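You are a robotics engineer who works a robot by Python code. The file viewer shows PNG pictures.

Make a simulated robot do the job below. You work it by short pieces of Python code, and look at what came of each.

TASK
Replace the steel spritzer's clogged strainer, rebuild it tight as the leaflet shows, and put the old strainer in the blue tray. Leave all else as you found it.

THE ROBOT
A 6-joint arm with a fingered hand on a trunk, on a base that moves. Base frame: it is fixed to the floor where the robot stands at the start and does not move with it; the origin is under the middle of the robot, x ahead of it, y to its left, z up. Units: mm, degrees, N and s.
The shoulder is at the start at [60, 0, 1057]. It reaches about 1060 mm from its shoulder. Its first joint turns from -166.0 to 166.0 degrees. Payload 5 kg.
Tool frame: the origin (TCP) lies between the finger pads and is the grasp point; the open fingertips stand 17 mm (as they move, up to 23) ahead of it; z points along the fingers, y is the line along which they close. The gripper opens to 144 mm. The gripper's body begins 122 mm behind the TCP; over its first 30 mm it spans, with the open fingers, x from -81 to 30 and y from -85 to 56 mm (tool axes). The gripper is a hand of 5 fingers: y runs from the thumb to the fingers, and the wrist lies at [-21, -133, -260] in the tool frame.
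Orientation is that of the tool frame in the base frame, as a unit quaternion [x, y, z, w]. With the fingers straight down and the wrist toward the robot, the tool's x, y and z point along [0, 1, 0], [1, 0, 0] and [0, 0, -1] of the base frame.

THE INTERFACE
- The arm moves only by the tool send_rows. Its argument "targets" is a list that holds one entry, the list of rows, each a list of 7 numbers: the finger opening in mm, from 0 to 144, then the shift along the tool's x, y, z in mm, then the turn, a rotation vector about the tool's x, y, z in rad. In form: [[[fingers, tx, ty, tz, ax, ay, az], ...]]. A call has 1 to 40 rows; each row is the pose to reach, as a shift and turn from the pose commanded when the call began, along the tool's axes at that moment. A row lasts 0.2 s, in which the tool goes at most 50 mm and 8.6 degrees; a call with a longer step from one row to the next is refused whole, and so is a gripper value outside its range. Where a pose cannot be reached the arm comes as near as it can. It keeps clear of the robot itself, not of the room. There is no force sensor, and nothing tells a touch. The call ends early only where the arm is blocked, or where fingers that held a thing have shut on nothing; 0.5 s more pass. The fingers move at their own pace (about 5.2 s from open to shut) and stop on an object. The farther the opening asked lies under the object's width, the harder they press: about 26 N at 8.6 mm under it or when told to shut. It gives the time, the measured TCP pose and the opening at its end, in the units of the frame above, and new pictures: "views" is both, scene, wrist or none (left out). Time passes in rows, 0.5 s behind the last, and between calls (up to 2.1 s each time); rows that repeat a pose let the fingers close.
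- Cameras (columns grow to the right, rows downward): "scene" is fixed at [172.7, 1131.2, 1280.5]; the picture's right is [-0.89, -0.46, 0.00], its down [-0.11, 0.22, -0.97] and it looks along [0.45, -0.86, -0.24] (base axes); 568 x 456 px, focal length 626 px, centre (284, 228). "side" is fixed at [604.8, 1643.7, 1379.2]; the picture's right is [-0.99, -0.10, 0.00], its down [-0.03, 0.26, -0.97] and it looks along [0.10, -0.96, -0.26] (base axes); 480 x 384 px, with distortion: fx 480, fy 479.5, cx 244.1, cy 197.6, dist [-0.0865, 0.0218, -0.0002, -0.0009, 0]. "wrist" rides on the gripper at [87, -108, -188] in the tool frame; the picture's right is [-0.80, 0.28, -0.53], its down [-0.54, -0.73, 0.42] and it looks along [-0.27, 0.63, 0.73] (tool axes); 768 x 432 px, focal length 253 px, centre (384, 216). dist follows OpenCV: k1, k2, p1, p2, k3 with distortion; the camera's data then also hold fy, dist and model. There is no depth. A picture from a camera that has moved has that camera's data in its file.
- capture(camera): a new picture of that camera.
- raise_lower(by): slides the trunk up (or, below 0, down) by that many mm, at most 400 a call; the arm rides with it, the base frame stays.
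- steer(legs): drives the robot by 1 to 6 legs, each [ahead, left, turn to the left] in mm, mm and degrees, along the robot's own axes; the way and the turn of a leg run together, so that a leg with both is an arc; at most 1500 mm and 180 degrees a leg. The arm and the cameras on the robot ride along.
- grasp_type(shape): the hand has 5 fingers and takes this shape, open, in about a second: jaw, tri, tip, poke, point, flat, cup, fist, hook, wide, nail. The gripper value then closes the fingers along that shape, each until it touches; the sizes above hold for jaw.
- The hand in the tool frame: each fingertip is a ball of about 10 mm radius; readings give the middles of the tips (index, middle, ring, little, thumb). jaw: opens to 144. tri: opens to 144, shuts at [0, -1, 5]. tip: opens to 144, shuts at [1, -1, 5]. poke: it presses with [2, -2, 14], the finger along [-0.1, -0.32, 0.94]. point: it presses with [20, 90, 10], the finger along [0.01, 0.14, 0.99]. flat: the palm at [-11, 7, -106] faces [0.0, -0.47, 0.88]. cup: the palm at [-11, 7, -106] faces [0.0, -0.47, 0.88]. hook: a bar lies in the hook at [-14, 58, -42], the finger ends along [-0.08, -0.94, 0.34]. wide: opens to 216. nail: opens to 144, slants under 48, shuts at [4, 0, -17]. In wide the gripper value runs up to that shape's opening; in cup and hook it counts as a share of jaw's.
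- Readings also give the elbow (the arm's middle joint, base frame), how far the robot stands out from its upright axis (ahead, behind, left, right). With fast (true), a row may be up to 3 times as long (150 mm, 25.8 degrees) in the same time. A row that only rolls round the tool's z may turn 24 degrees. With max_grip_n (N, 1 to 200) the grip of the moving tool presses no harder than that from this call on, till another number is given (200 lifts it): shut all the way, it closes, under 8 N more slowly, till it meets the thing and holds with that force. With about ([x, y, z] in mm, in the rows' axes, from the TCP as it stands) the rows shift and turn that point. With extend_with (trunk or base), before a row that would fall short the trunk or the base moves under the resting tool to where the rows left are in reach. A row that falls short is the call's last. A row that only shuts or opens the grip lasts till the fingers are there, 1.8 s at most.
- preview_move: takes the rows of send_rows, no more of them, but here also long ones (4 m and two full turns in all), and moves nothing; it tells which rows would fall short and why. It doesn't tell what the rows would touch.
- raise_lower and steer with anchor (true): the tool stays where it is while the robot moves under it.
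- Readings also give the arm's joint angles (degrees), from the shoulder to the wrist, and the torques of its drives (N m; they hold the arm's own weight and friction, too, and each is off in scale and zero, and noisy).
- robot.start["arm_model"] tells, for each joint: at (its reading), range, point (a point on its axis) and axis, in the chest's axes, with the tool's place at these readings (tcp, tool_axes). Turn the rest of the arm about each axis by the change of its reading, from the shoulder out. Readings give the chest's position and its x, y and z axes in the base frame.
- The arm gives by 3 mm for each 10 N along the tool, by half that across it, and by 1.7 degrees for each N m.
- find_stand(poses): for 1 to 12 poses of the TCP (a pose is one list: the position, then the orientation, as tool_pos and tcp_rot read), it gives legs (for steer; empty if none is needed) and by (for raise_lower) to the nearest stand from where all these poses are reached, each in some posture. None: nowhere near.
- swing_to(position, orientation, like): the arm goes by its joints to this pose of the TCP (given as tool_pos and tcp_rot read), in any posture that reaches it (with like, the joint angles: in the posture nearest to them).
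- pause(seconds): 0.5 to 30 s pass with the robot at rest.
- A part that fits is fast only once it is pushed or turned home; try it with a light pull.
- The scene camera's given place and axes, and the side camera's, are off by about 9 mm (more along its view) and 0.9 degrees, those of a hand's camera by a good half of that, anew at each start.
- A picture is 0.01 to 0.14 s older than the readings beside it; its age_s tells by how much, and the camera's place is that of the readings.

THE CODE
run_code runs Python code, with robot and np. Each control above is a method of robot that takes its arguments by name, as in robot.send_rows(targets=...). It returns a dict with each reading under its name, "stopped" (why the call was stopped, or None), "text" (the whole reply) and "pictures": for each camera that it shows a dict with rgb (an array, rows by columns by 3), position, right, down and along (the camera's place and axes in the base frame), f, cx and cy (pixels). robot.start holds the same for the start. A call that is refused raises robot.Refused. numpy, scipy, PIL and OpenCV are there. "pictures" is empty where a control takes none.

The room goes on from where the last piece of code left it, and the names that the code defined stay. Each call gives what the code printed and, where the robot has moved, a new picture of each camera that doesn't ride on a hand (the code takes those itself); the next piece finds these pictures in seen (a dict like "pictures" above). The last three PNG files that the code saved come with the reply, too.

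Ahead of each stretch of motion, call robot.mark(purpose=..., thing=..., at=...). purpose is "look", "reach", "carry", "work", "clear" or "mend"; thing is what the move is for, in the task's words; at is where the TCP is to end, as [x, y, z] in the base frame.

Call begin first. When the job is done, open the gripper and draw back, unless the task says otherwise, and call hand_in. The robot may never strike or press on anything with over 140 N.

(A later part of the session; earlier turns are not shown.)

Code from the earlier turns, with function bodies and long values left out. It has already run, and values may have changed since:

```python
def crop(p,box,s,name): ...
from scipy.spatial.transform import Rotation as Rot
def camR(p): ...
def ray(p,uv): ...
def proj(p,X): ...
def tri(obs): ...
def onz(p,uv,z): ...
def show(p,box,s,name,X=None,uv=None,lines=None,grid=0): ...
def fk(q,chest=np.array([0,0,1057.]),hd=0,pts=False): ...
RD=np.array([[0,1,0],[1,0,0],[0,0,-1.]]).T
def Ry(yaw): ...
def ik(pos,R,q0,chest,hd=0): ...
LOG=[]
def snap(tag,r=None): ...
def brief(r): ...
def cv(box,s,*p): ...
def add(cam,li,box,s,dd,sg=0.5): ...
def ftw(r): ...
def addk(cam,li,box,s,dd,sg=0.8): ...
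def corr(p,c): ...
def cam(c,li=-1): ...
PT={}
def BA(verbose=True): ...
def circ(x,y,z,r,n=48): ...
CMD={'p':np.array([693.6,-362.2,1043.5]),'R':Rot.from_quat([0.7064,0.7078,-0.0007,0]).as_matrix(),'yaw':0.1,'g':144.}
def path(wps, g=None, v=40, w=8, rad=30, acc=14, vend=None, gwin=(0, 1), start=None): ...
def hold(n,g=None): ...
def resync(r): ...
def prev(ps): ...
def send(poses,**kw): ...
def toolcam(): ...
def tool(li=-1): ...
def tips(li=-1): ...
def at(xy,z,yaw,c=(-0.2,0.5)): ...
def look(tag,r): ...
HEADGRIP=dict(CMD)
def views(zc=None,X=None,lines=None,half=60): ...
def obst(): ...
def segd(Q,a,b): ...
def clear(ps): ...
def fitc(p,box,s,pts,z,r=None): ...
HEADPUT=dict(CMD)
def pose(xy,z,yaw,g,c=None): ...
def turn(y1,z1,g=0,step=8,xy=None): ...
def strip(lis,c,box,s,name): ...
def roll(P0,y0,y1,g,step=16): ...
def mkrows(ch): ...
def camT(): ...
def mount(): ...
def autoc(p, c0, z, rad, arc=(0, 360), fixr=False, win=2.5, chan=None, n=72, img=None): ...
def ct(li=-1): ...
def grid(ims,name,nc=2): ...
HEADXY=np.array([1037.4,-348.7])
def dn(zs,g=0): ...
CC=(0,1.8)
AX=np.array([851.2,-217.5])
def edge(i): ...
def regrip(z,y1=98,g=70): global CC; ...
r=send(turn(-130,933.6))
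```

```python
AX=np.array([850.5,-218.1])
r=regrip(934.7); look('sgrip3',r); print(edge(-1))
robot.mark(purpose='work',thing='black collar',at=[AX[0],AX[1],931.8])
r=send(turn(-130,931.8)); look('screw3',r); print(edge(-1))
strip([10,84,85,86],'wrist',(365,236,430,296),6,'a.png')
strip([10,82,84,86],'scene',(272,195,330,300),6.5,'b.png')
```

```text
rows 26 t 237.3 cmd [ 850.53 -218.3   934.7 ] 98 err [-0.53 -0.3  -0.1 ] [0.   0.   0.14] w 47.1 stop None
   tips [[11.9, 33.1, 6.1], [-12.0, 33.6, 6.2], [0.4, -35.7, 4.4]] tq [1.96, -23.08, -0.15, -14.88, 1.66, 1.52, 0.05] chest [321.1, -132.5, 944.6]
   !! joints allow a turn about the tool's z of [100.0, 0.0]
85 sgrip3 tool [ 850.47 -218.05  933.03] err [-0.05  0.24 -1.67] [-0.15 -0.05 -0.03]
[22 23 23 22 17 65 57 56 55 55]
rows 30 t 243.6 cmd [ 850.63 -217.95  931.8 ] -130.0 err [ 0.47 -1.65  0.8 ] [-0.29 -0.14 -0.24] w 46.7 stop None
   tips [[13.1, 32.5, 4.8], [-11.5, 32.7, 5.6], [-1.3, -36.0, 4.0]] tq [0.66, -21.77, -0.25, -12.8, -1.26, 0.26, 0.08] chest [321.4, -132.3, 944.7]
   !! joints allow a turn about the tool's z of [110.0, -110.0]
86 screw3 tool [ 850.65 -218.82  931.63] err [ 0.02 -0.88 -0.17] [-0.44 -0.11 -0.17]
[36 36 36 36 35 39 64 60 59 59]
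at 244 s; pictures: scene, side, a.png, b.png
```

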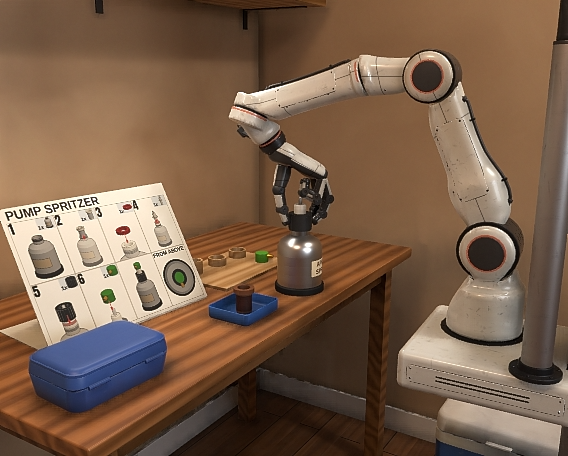

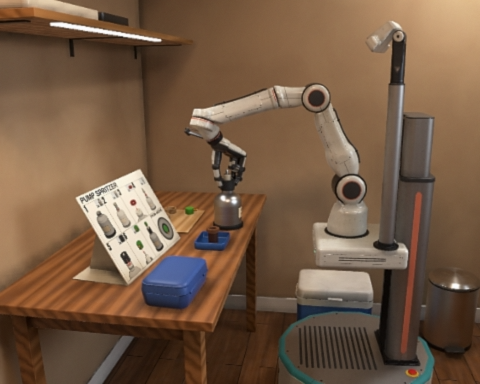

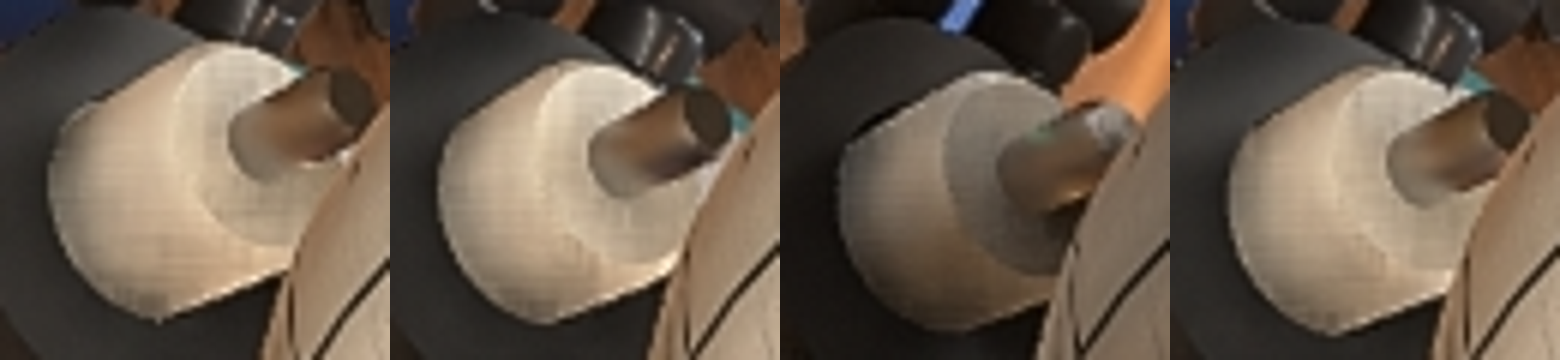

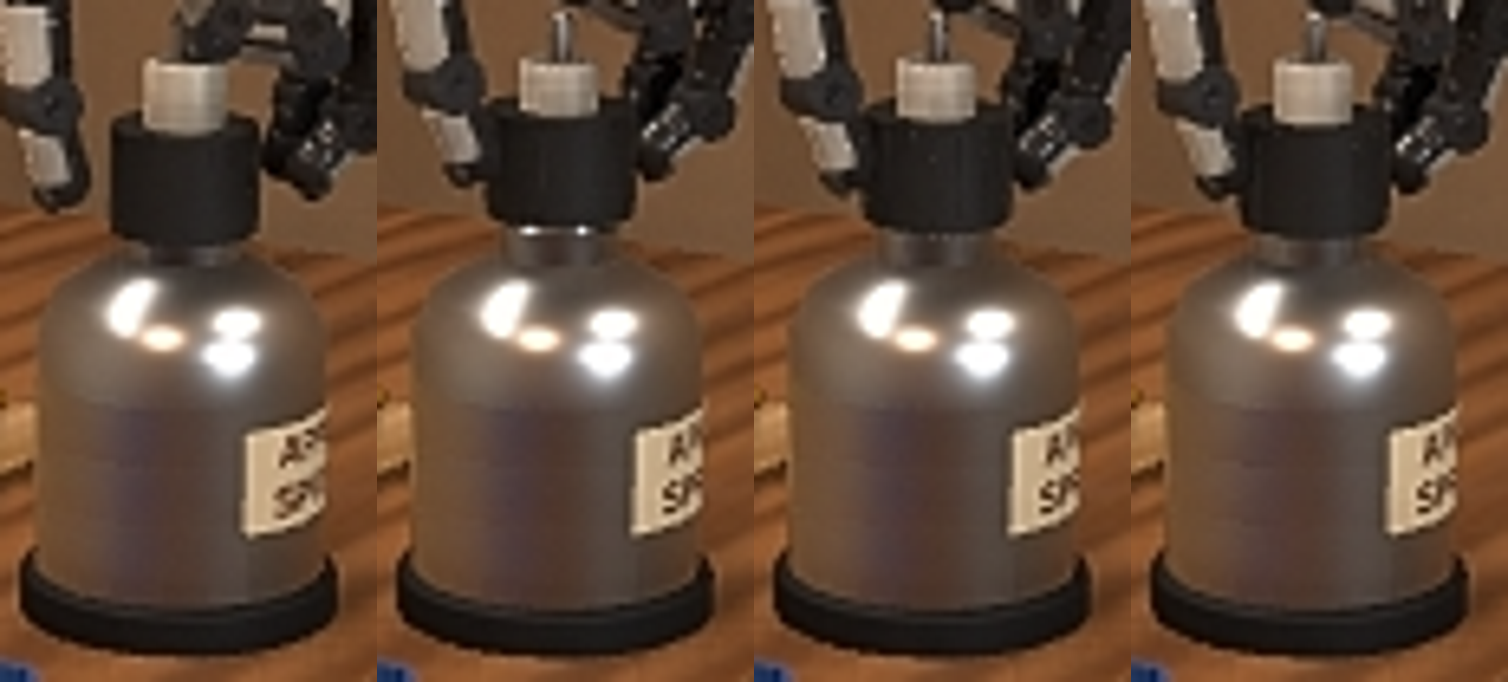

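```python
r=regrip(932.9); look('sgrip4',r); print(edge(-1))
robot.mark(purpose='work',thing='black collar',at=[AX[0],AX[1],930.0])
r=send(turn(-130,930.0)); look('screw4',r); print(edge(-1))
strip([10,17,86,88],'wrist',(365,236,430,296),6,'a.png')
strip([10,17,86,88],'scene',(272,195,330,300),6.5,'b.png')
for i in (10,11,12,13,14,15,16,17,18,19,20,21,22,23): print(i,LOG[i]['tag'],edge(i), np.round(Rot.from_matrix(Rot.from_quat(LOG[i]['r']['tcp_rot']).as_matrix()@RD.T).as_euler('xyz',degrees=True),1))
```

```text
rows 26 t 251.8 cmd [ 850.53 -218.3   932.9 ] 98 err [ 0.47 -0.3  -0.1 ] [-0.01  0.11  0.02] w 48.4 stop None
   tips [[11.7, 32.7, 5.4], [-12.8, 35.5, 4.9], [0.2, -35.2, 4.5]] tq [0.5, -23.8, -0.31, -14.5, 2.02, 1.88, 0.21] chest [320.5, -132.5, 944.1]
   !! joints allow a turn about the tool's z of [100.0, 0.0]
87 sgrip4 tool [ 849.73 -218.6   931.35] err [-0.8  -0.3  -1.55] [-0.19  0.18 -0.03]
[26 25 24 23 21 29 60 54 54 54]
rows 30 t 258.2 cmd [ 850.63 -217.95  930.  ] -130.0 err [-0.73 -0.15  1.4 ] [-0.19 -0.18  0.12] w 47.9 stop None
   tips [[12.9, 34.4, 4.4], [-11.8, 34.5, 5.2], [-0.2, -36.0, 3.3]] tq [2.46, -21.16, -0.18, -11.96, -1.96, 0.78, 0.14] chest [321.0, -132.0, 944.2]
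   !! joints allow a turn about the tool's z of [110.0, -110.0]
88 screw4 tool [ 850.45 -216.74  930.55] err [-0.18  1.21  0.55] [-0.2  -0.22  0.13]
[36 36 36 36 36 33 44 58 56 56]
10 collarpre [36 36 36 36 36 36 34 50 47 44] [   0.2   -0.3 -130.2]
11 collargrip [36 36 35 35 35 35 32 57 52 53] [   0.1   -0.2 -130.1]
12 turn1 [36 29 30 29 27 26 31 55 51 50] [ -0.2  -0.1 -79.7]
13 turn2 [36 35 35 35 34 31 48 57 55 56] [ 0.  -0.3 30.2]
14 turn3 [22 25 25 22 21 17 53 54 53 57] [-0.2 -0.2 90.2]
15 rel1 [32 24 27 25 24 20 46 51 49 52] [ 0.   0.  90.1]
16 back1 [35 35 35 35 34 33 49 53 53 52] [   0.     0.3 -130.1]
17 grip2 [35 35 35 35 34 32 50 56 54 53] [  -0.1    0.2 -130. ]
18 turn4 [32 30 32 32 31 27 64 58 58 56] [ -0.4  -0.2 -39.6]
19 turn5 [34 34 35 33 32 36 63 58 58 61] [-0.4 -0.1 30.2]
20 turn6 [25 26 26 25 23 32 67 61 61 62] [-0.1 -0.1 92.4]
21 rel2 [26 25 25 25 23 29 60 54 53 54] [ 0.1 -0.1 92.2]
22 back2 [37 37 37 37 35 40 62 58 58 54] [   0.2   -0.4 -129.8]
23 grip3 [37 36 37 36 35 40 64 59 59 57] [   0.3   -0.  -129.9]
at 258 s; pictures: scene, side, a.png, b.png
```

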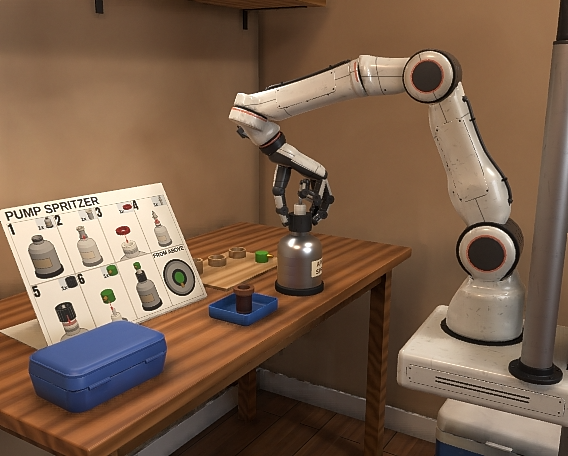

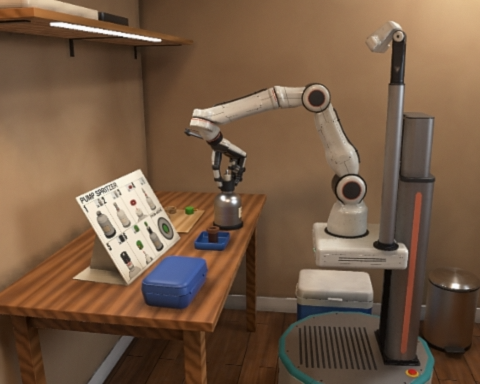

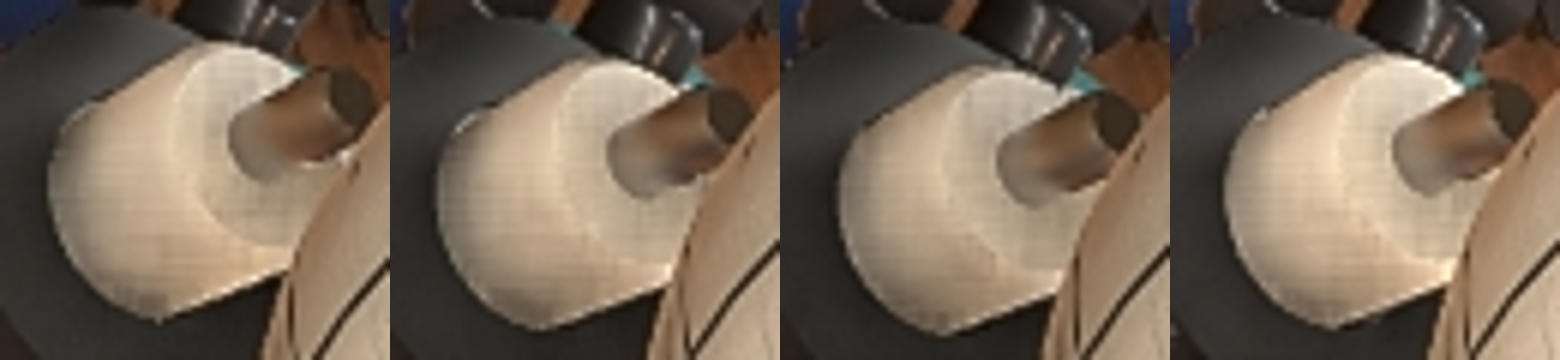

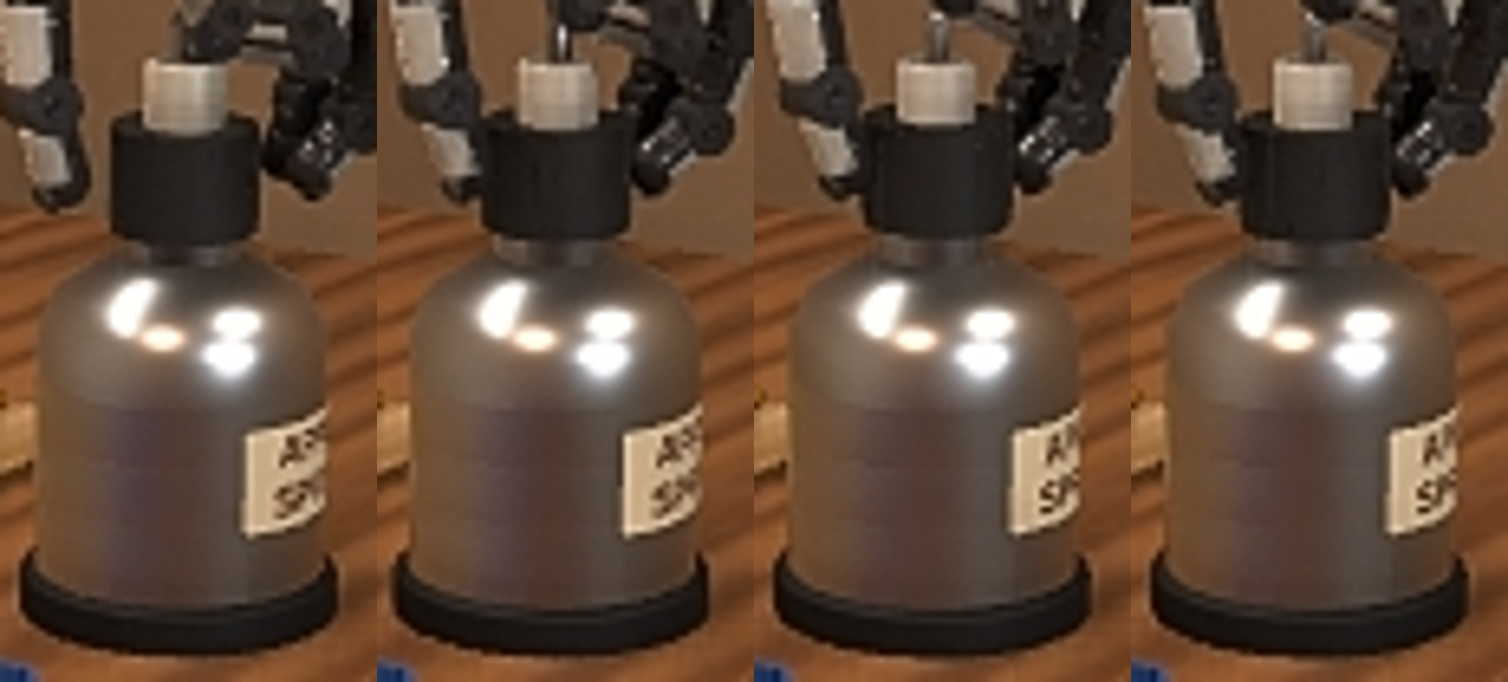

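```python
def labedge(i):
    g=LOG[i]['scene']['rgb'].astype(float).mean(2)
    prof=g[264:276,305:316].mean(0)
    lo=prof[:3].mean(); hi=prof.max(); k=np.argmax(prof>(lo+hi)/2)
    u=305+k-1+((lo+hi)/2-prof[k-1])/(prof[k]-prof[k-1])+.5
    # bottle's silhouette
    R=LOG[i]['scene']['rgb'].astype(float); c=(R[...,0]-R[...,2])
    pl=c[283:288,270:280].mean(0); pr=c[283:288,319:329].mean(0)
    def cr(p,o):
        m=(p[:2].mean()+p[-2:].mean())/2; s=np.sign(p[0]-m); k=np.argmax((p-m)*s<0); return o+k-1+(m-p[k-1])/(p[k]-p[k-1])+.5
    a,b=cr(pl,270),cr(pr,319)
    return round(u,2),round((a+b)/2,2),round((u-(a+b)/2),2)
for i in (0,1,10,11,12,14,17,20,23,25,28,31,36,39,60,76,81,82,84,86,88): print(i,LOG[i]['tag'],labedge(i))
for i in (10,11,12,13): print(LOG[i]['r']['joint torques'])
ps=turn(-185,929)
print(prev(ps)['text'][:600]); print(clear(ps))
print(LOG[88]['r']['text'])
```

```text
0 start (np.float64(309.84), np.float64(299.51), np.float64(10.33))
1 stand (np.float64(309.86), np.float64(299.52), np.float64(10.34))
10 collarpre (np.float64(309.84), np.float64(299.51), np.float64(10.33))
11 collargrip (np.float64(309.84), np.float64(299.5), np.float64(10.34))
12 turn1 (np.float64(309.96), np.float64(299.49), np.float64(10.47))
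14 turn3 (np.float64(310.07), np.float64(298.76), np.float64(11.31))
17 grip2 (np.float64(310.0), np.float64(298.66), np.float64(11.35))
20 turn6 (np.float64(310.95), np.float64(298.89), np.float64(12.05))
23 grip3 (np.float64(310.93), np.float64(298.88), np.float64(12.05))
25 turn8 (np.float64(311.2), np.float64(299.36), np.float64(11.84))
28 grip4 (np.float64(311.73), np.float64(299.44), np.float64(12.29))
31 turn11 (np.float64(311.49), np.float64(299.44), np.float64(12.06))
36 turn13 (np.float64(311.86), np.float64(299.47), np.float64(12.39))
39 collarrel (np.float64(311.88), np.float64(299.48), np.float64(12.4))
60 newpre (np.float64(311.89), np.float64(299.45), np.float64(12.44))
76 pumprel2 (np.float64(311.88), np.float64(299.45), np.float64(12.43))
81 collarseat (np.float64(311.86), np.float64(299.41), np.float64(12.44))
82 screw1 (np.float64(311.81), np.float64(299.4), np.float64(12.41))
84 screw2 (np.float64(311.81), np.float64(299.36), np.float64(12.45))
86 screw3 (np.float64(311.84), np.float64(299.38), np.float64(12.46))
88 screw4 (np.float64(311.86), np.float64(299.4), np.float64(12.45))
[1.18, -22.55, -0.22, -13.62, -1.69, 0.06, 0.16]
[-0.27, -24.03, -0.69, -14.44, -1.66, 0.47, 0.08]
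[-0.29, -18.62, -0.4, -17.24, -1.97, -0.48, 0.2]
[0.22, -19.45, -0.4, -19.39, 3.22, 1.38, 0.44]
every row is in reach
fingertips at the last pose, as now bent (base frame): [[816.0, -229.0, 924.0], [818.0, -204.0, 924.0], [859.0, -184.0, 1022.0], [862.0, -167.0, 1029.0], [886.0, -222.0, 925.0]]
n 8 min q6 126 {('palm', 'bottle'): (2, 7), ('ring', 'bottle'): (2, 7), ('thumb', 'bottle'): (-2, 3)}
None
clock: 258.2
tool_pos: [849.9, -218.1, 931.4]
tcp_rot: [0.94, -0.341, 0.002, 0.001]
gripper_width: 47.9
shape: tri
fingertips: [[12.9, 34.4, 4.4], [-11.8, 34.5, 5.2], [-35.5, -5.8, -92.7], [-53.2, -7.0, -100.0], [-0.2, -36.0, 3.3]]
joint angles: [-3.2, 16.0, 0.0, 91.0, -69.2, 123.0, 92.6]
joint torques: [2.46, -21.16, -0.18, -11.96, -1.96, 0.78, 0.14]
elbow: [518.1, -125.8, 1273.2]
joints allow a turn about the tool's z of: [110.0, -110.0]
trunk travel left (down, up): [-351.0, 239.0]
robot x, y, heading: [324.3, -133.9, 0.3]
stands out: [697.0, 319.0, 319.0, 319.0]
chest position: [321.0, -132.0, 944.2]
chest axes: [[1.0, 0.0016, -0.0014], [-0.0016, 1.0, -0.0005], [0.0014, 0.0005, 1.0]]
at 258 s; pictures: scene, side
```

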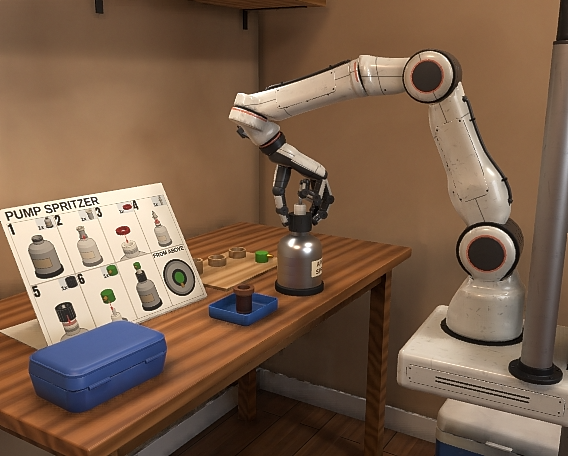

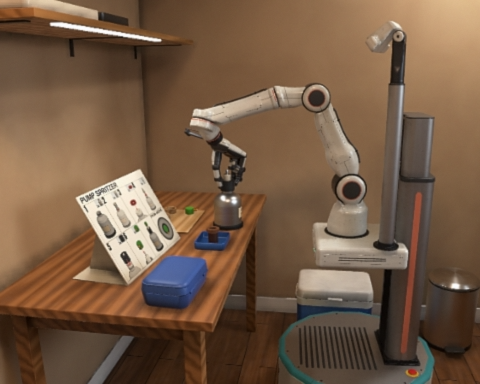

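```python
r=regrip(931.2,y1=100); look('sgrip5',r); print(edge(-1),labedge(-1))
robot.mark(purpose='work',thing='black collar',at=[AX[0],AX[1],927.4])
r=send(turn(-122,927.8)); look('screw5',r); print(edge(-1),labedge(-1))
strip([10,11,88,90],'wrist',(365,236,430,296),6,'a.png')
strip([10,11,88,90],'scene',(272,195,330,300),6.5,'b.png')
```

```text
rows 27 t 266.2 cmd [ 850.53 -218.3   931.2 ] 100 err [-0.43 -0.   -0.8 ] [ 0.23  0.02 -0.02] w 48.0 stop None
   tips [[13.4, 33.2, 6.8], [-12.9, 32.8, 5.3], [-0.2, -36.0, 3.3]] tq [1.72, -23.8, -0.23, -13.84, 1.74, 1.78, 0.25] chest [320.6, -132.5, 944.1]
   !! joints allow a turn about the tool's z of [100.0, 0.0]
89 sgrip5 tool [ 850.3  -218.88  930.72] err [-0.24 -0.59 -0.48] [ 0.1   0.07 -0.02]
[32 20 22 23 23 20 36 55 51 50] (np.float64(311.82), np.float64(299.43), np.float64(12.39))
rows 29 t 272.8 cmd [ 850.61 -217.93  927.8 ] -122.0 err [-0.81 -2.27  1.2 ] [-0.22  0.06  0.9 ] w 46.6 stop None
   tips [[12.5, 31.9, 5.1], [-11.2, 34.7, 5.6], [-5.3, -35.8, 4.9]] tq [0.3, -20.29, -0.26, -13.74, -0.76, 0.84, 0.55] chest [320.3, -132.3, 944.1]
   !! joints allow a turn about the tool's z of [110.0, -100.0]
90 screw5 tool [ 847.85 -219.23  928.57] err [-2.76 -1.3   0.77] [-0.16  0.02  0.92]
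[31 30 30 30 30 30 28 46 48 46] (np.float64(310.67), np.float64(300.79), np.float64(9.88))
at 273 s; pictures: scene, side, a.png, b.png
```

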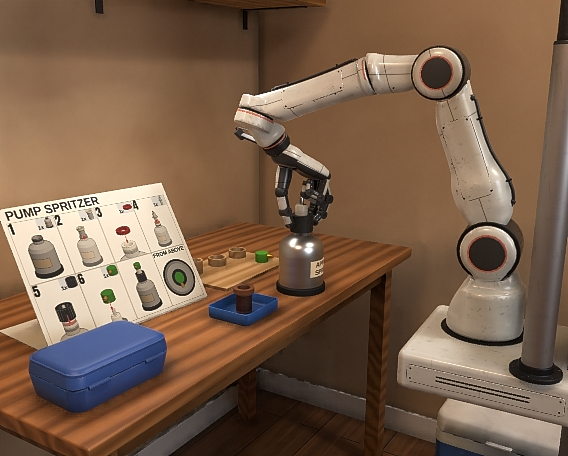

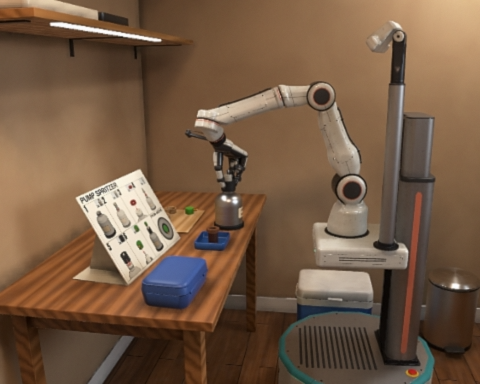

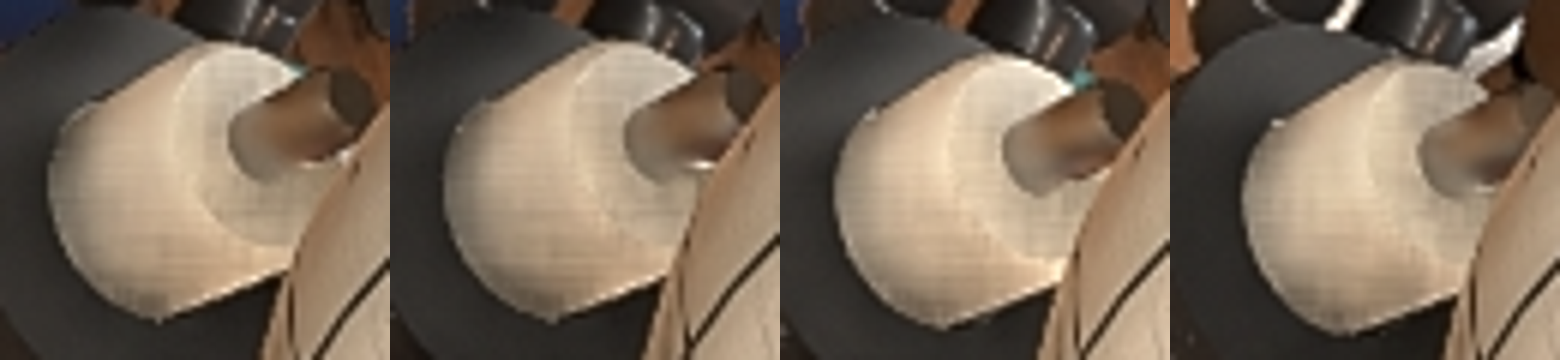

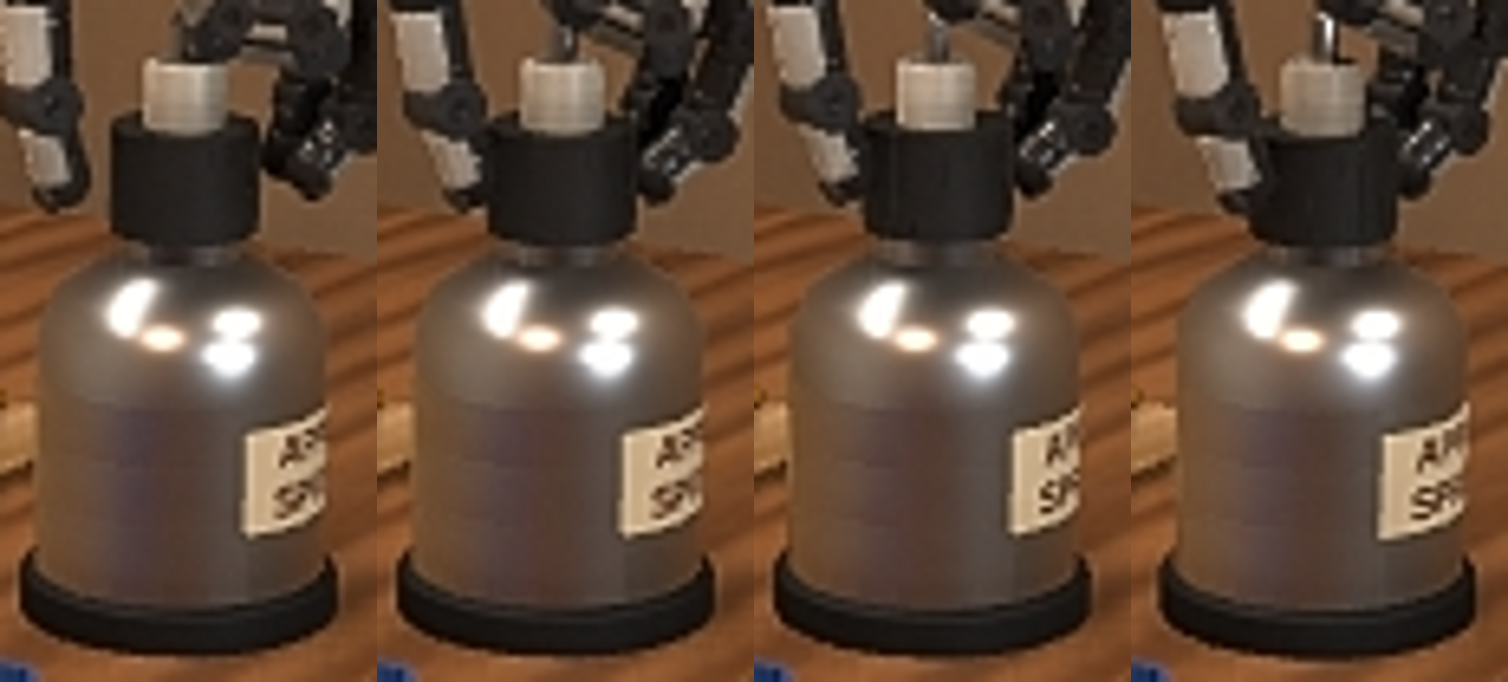

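```python
robot.mark(purpose='work',thing='black collar',at=[AX[0],AX[1],925.0])
ps=[pose(AX,926.2,-122.5,0),pose(AX,925.0,-124,0),pose(AX,925.0,-127,0),pose(AX,925.0,-130,0),pose(AX,925.0,-132,0)]
r=send(ps); look('snug',r); print(edge(-1),labedge(-1))
strip([10,11,90,91],'wrist',(365,236,430,296),6,'a.png')
strip([10,11,90,91],'scene',(272,195,330,300),6.5,'b.png')
strip([11,90,91],'wrist',(330,230,420,320),6,'c.png')
```

```text
rows 5 t 274.1 cmd [ 850.63 -217.95  925.  ] -132 err [-1.23 -2.05  2.2 ] [-0.35  0.38  1.14] w 47.4 stop None
   tips [[11.7, 32.0, 4.9], [-12.6, 35.0, 4.9], [1.4, -34.6, 3.9]] tq [-0.07, -19.81, -0.33, -12.99, 0.34, 0.96, 0.58] chest [320.4, -132.4, 944.1]
   !! joints allow a turn about the tool's z of [100.0, -110.0]
91 snug tool [ 848.98 -218.82  927.7 ] err [-1.65 -0.87  2.7 ] [-0.36  0.44  1.22]
[35 35 34 34 33 33 33 42 53 49] (np.float64(309.4), np.float64(301.02), np.float64(8.38))
at 274 s; pictures: scene, side, a.png, b.png, c.png
```

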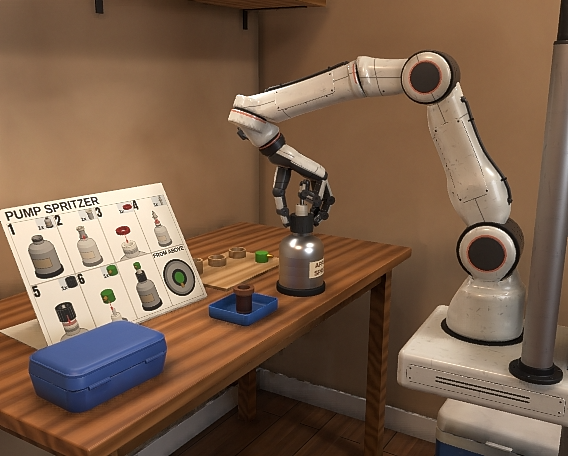

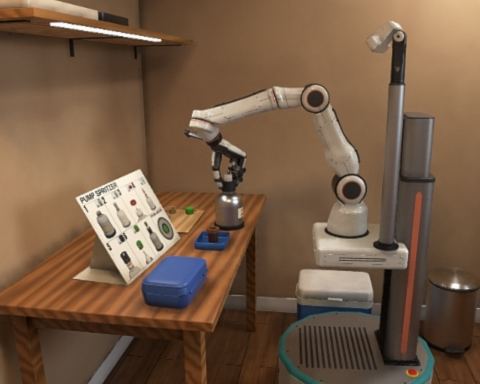

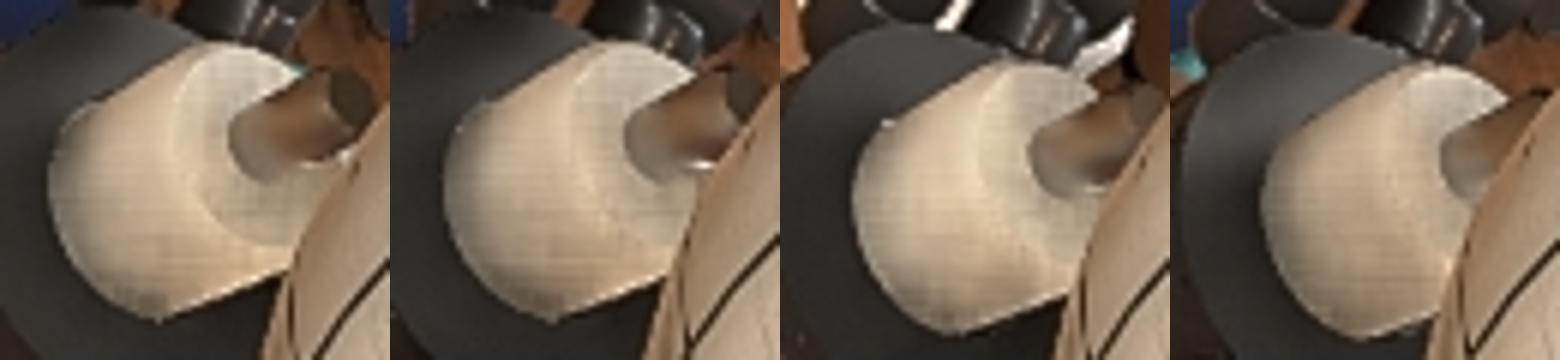

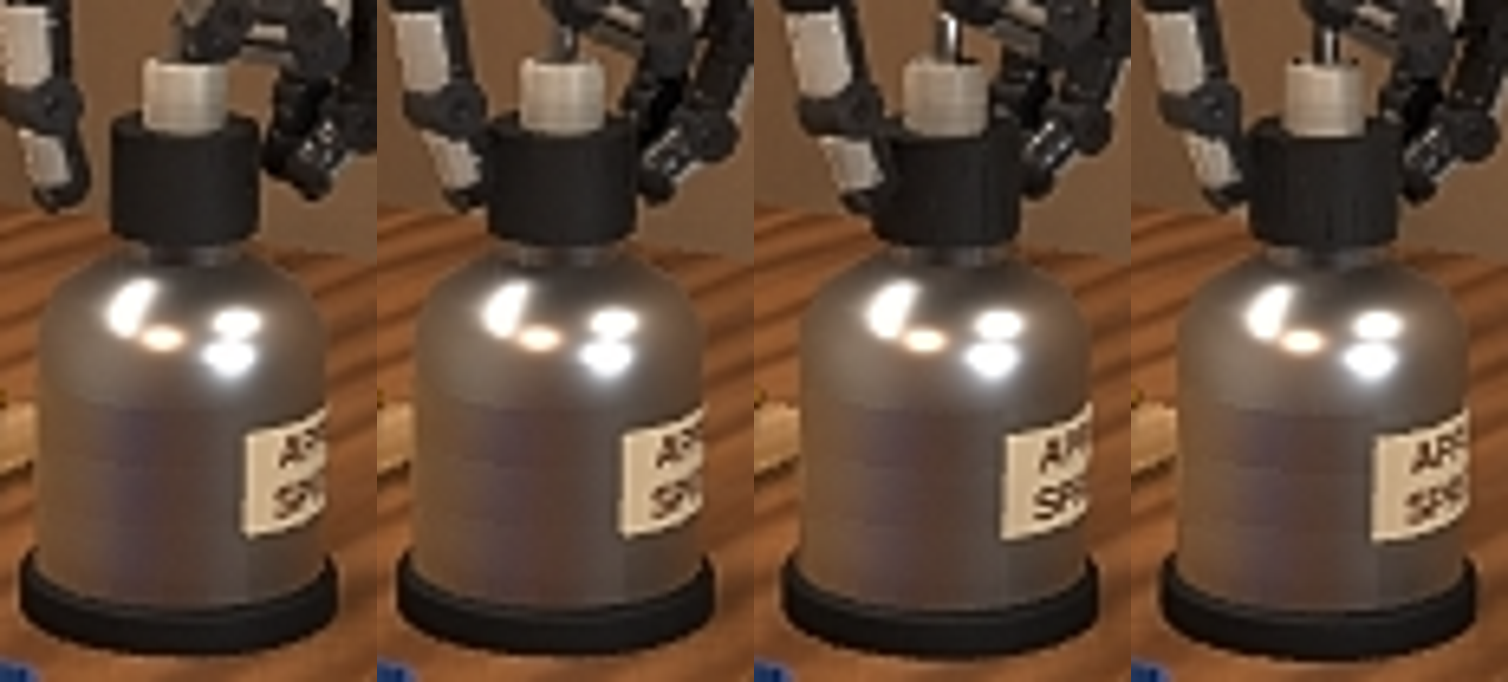

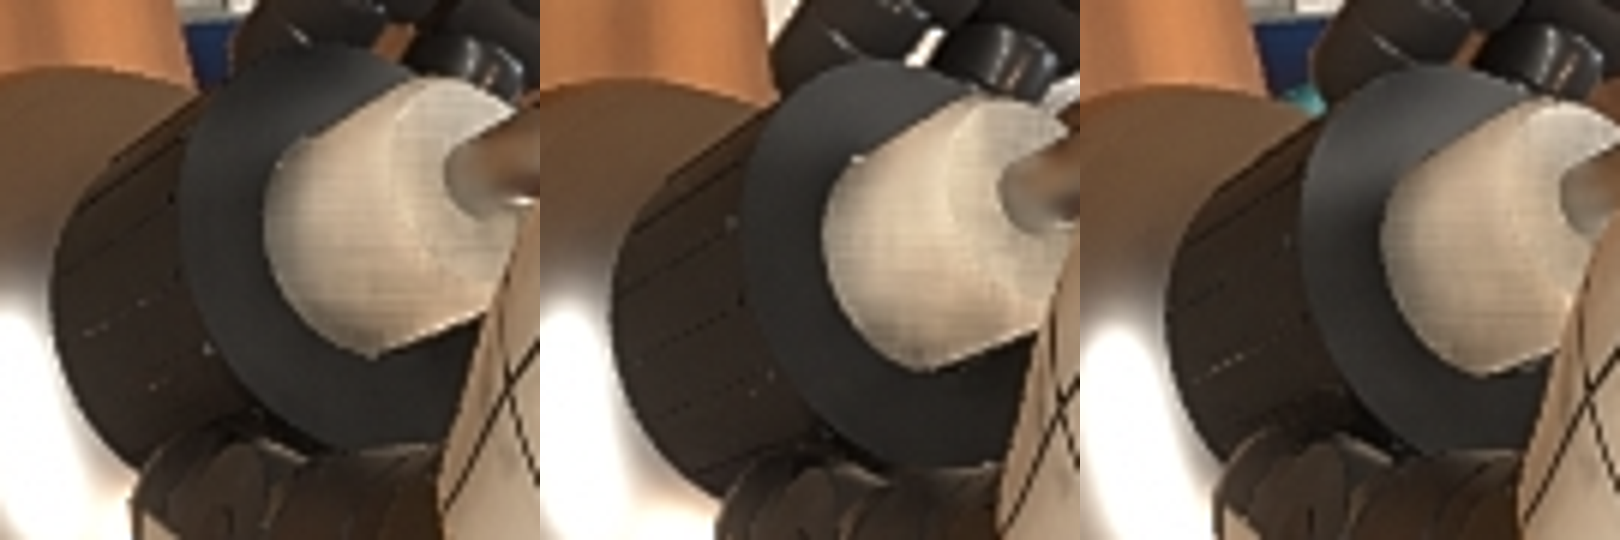

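```python
print(HEADGRIP,HEADPUT,HEADXY)
print({k:np.round(v,1) for k,v in PT.items()})
p=cam('wrist',88); u,v=np.round(proj(p,np.array([*HEADXY,780]))).astype(int); print(u,v)
BOX=(u-45,v-35,u+55,v+35)
show(p,BOX,10,'a.png',lines=[circ((*HEADXY,786.5),16)] if False else None,X=[[*HEADXY,786.5]])
strip([4,5,8],'wrist',(320,190,460,350),3.8,'b.png')
```

```text
{'p': array([ 849.83, -217.39,  989.5 ]), 'R': array([[ 0.77,  0.64,  0.  ],
       [ 0.64, -0.77,  0.  ],
       [ 0.  ,  0.  , -1.  ]]), 'yaw': np.float64(-50.0), 'g': 0} {'p': array([1034.83, -344.49,  775.  ]), 'R': array([[ 0.77,  0.64,  0.  ],
       [ 0.64, -0.77,  0.  ],
       [ 0.  ,  0.  , -1.  ]]), 'yaw': np.float64(-50.0), 'g': 0} [1037.4 -348.7]
{'bFL': array([1193.8, -113.8,  760. ]), 'bFR': array([1175.3, -413.3,  760. ]), 'bNL': array([ 994.2, -101.9,  760. ]), 'bNR': array([ 978.1, -400.8,  760. ]), 'foot': array([1199.9,  -73.3,  757.4]), 'green': array([1052.7,   11.2,  813. ]), 'head': array([ 850.2, -217.5,  998.5]), 'labBL': array([ 806.1, -183.3,  795.8]), 'labTL': array([ 806.3, -183.6,  835.1]), 'leaf': array([1011. ,  -42.5,  757.5]), 's1': array([1137.1, -164.8,  796.9]), 's2': array([1129.7, -259.4,  781.7]), 'str': array([1125.6, -355.1,  820.9])}
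121 224
at 274 s; pictures: a.png, b.png
```

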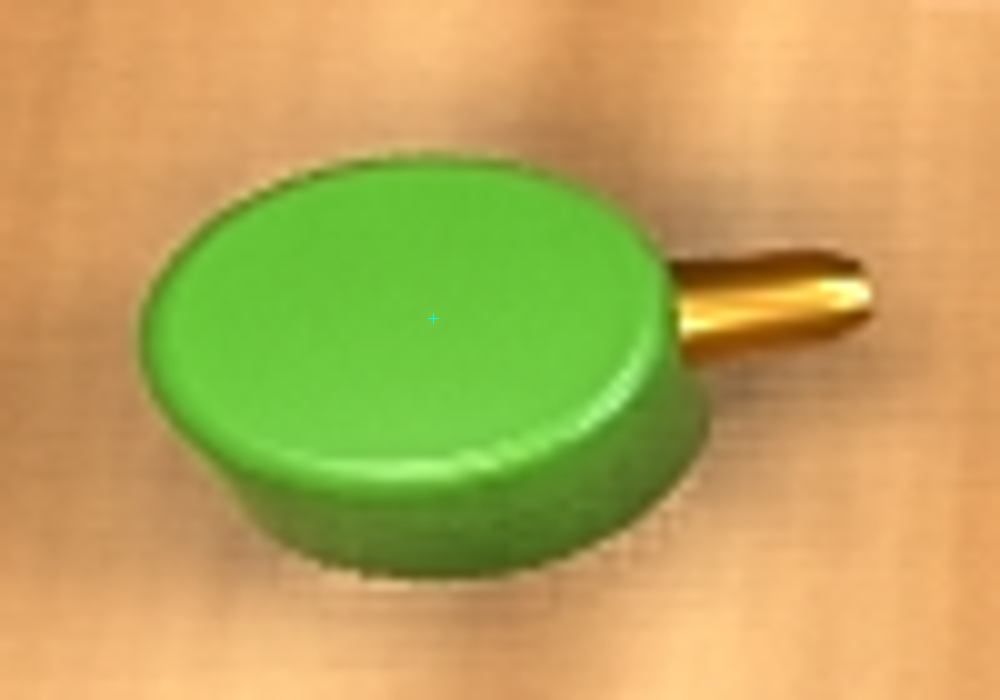

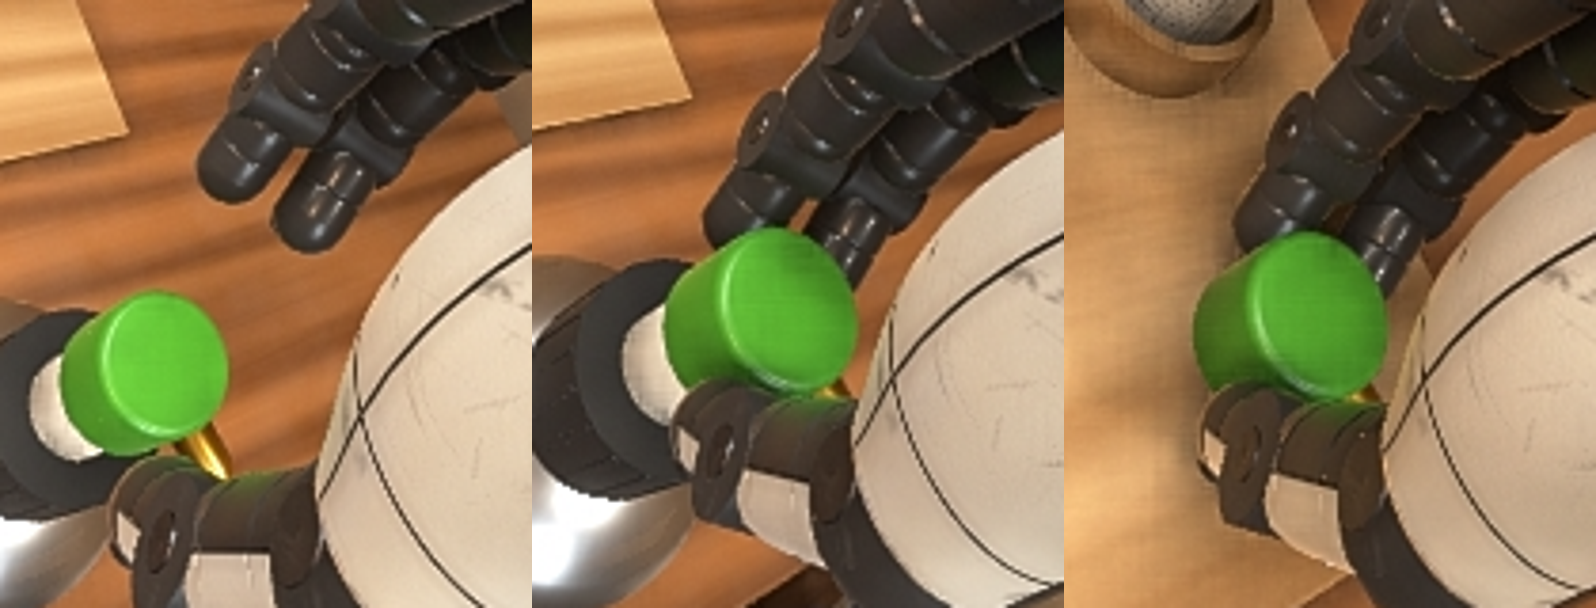

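```python
P0=CMD['p'].copy(); y0=CMD['yaw']
P1=np.array([848.3,-217.3,928.5])
robot.mark(purpose='clear',thing='black collar',at=[848.3,-217.3,1020])
r=send([(P0,y0,0),(P0+[-1,0,2],y0+1,68)]); look('collarfree',r); print(labedge(-1))
CC=(0,0.5)
hp=at(HEADXY,803,-50,CC)
ps=path([(848.3,-217.3,945,-131,20),(848.3,-217.3,1030,-120),(hp[0],hp[1],1000,-62),(*hp[:3],-50)],g=68,rad=[8,25,60])
ps=[(q[0],q[1],68 if k<8 else 56) for k,q in enumerate(ps)]
clear(ps); print(prev(ps)['text'][:200])
for q in ps: print(np.round(q[0]),round(q[1]),q[2])
p=cam('wrist'); print(autoc(p,(847,-217),943,25,arc=(0,360),fixr=False,win=3))
```

```text
rows 2 t 275.1 cmd [ 849.63 -217.95  927.  ] -131 err [ 0.47 -1.45  1.6 ] [-0.32  0.12  0.25] w 54.9 stop None
   tips [[12.3, 36.2, 4.7], [-12.3, 39.5, 5.5], [-0.2, -39.0, 3.9]] tq [0.58, -22.02, -0.18, -14.04, -1.75, 0.2, 0.17] chest [320.6, -132.1, 944.0]
   !! joints allow a turn about the tool's z of [100.0, -110.0]
92 collarfree tool [ 848.52 -216.98  926.32] err [-1.11  0.97 -0.68] [-0.29  0.17  0.13]
(np.float64(309.34), np.float64(301.01), np.float64(8.33))
n 19 min q6 40 {('fore', 'bottle'): (53, 18), ('wrist', 'bottle'): (57, 18), ('palm', 'bottle'): (9, 0), ('ring', 'bottle'): (6, 0), ('thumb', 'bottle'): (2, 0)}
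every row is in reach
fingertips at the last pose, as now bent (base frame): [[1074.0, -374.0, 798.0], [1058.0, -392.0, 797.0], [1004.0, -364.0, 891.0], [991.0, -376.0, 900.0], [1008.0, -314.0, 799.0]
[ 849. -218.  937.] -131 68
[ 848. -217.  960.] -129 68
[ 848. -217.  994.] -125 68
[ 852. -220. 1021.] -120 68
[ 866. -230. 1027.] -115 68
[ 887. -244. 1024.] -108 68
[ 912. -262. 1020.] -100 68
[ 938. -280. 1016.] -92 68
[ 963. -297. 1012.] -85 56
[ 987. -313. 1008.] -77 56
[1004. -326. 1003.] -72 56
[1021. -337.  992.] -66 56
[1033. -345.  970.] -61 56
[1037. -348.  944.] -59 56
[1037. -348.  911.] -57 56
[1037. -348.  872.] -54 56
[1037. -348.  836.] -52 56
[1037. -348.  813.] -51 56
[1037. -348.  803.] -50 56
(array([ 848.37, -218.2 ]), np.float64(25.07), 50, 0.84)
at 275 s; pictures: scene, side
```

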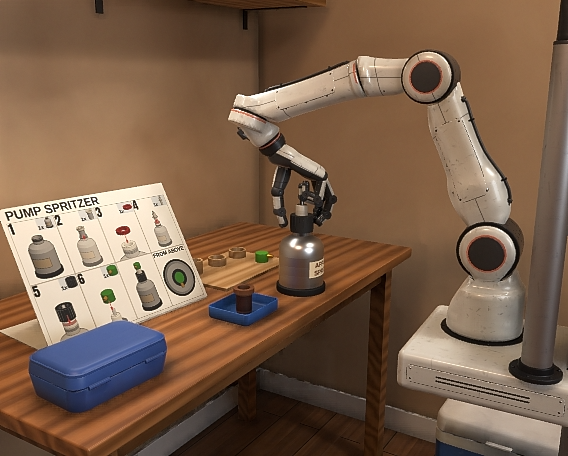

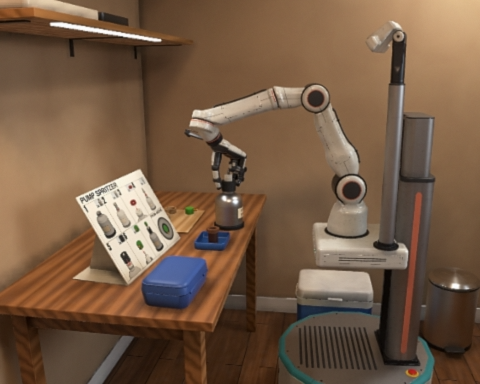

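```python
robot.mark(purpose='reach',thing='green head',at=[float(hp[0]),float(hp[1]),776.5])
r=send(ps); look('headpre2',r)
p=cam('wrist'); 
for z in (785,786.5): print(autoc(p,HEADXY,z,18,arc=(130,350),win=2.5))
print(autoc(p,HEADXY,760.5,18,arc=(0,120),fixr=True,win=2.5))
views(785,lines=[circ(*HEADXY,785,18),circ(*HEADXY,760.5,18)])
```

```text
rows 19 t 279.6 cmd [1037.08 -348.32  803.  ] -50.0 err [-0.68 -0.98 -2.4 ] [-0.22 -0.08  0.35] w 56.4 stop None
   tips [[11.2, 38.0, 5.5], [-12.2, 37.6, 5.1], [-0.2, -39.0, 3.9]] tq [1.08, -28.75, -0.32, -16.03, -1.26, -1.14, 0.21] chest [320.9, -132.5, 944.1]
   !! joints allow a turn about the tool's z of [90.0, -20.0]
93 headpre2 tool [1034.66 -348.06  802.  ] err [-2.42  0.26 -1.  ] [-0.13  0.03  0.25]
(array([1036.33, -349.73]), np.float64(18.76), 72, 0.28)
(array([1036.31, -348.73]), np.float64(18.61), 72, 0.27)
(array([1036.73, -348.45]), 18, 72, 0.13)
at 280 s; pictures: scene, side, a.png, b.png
```

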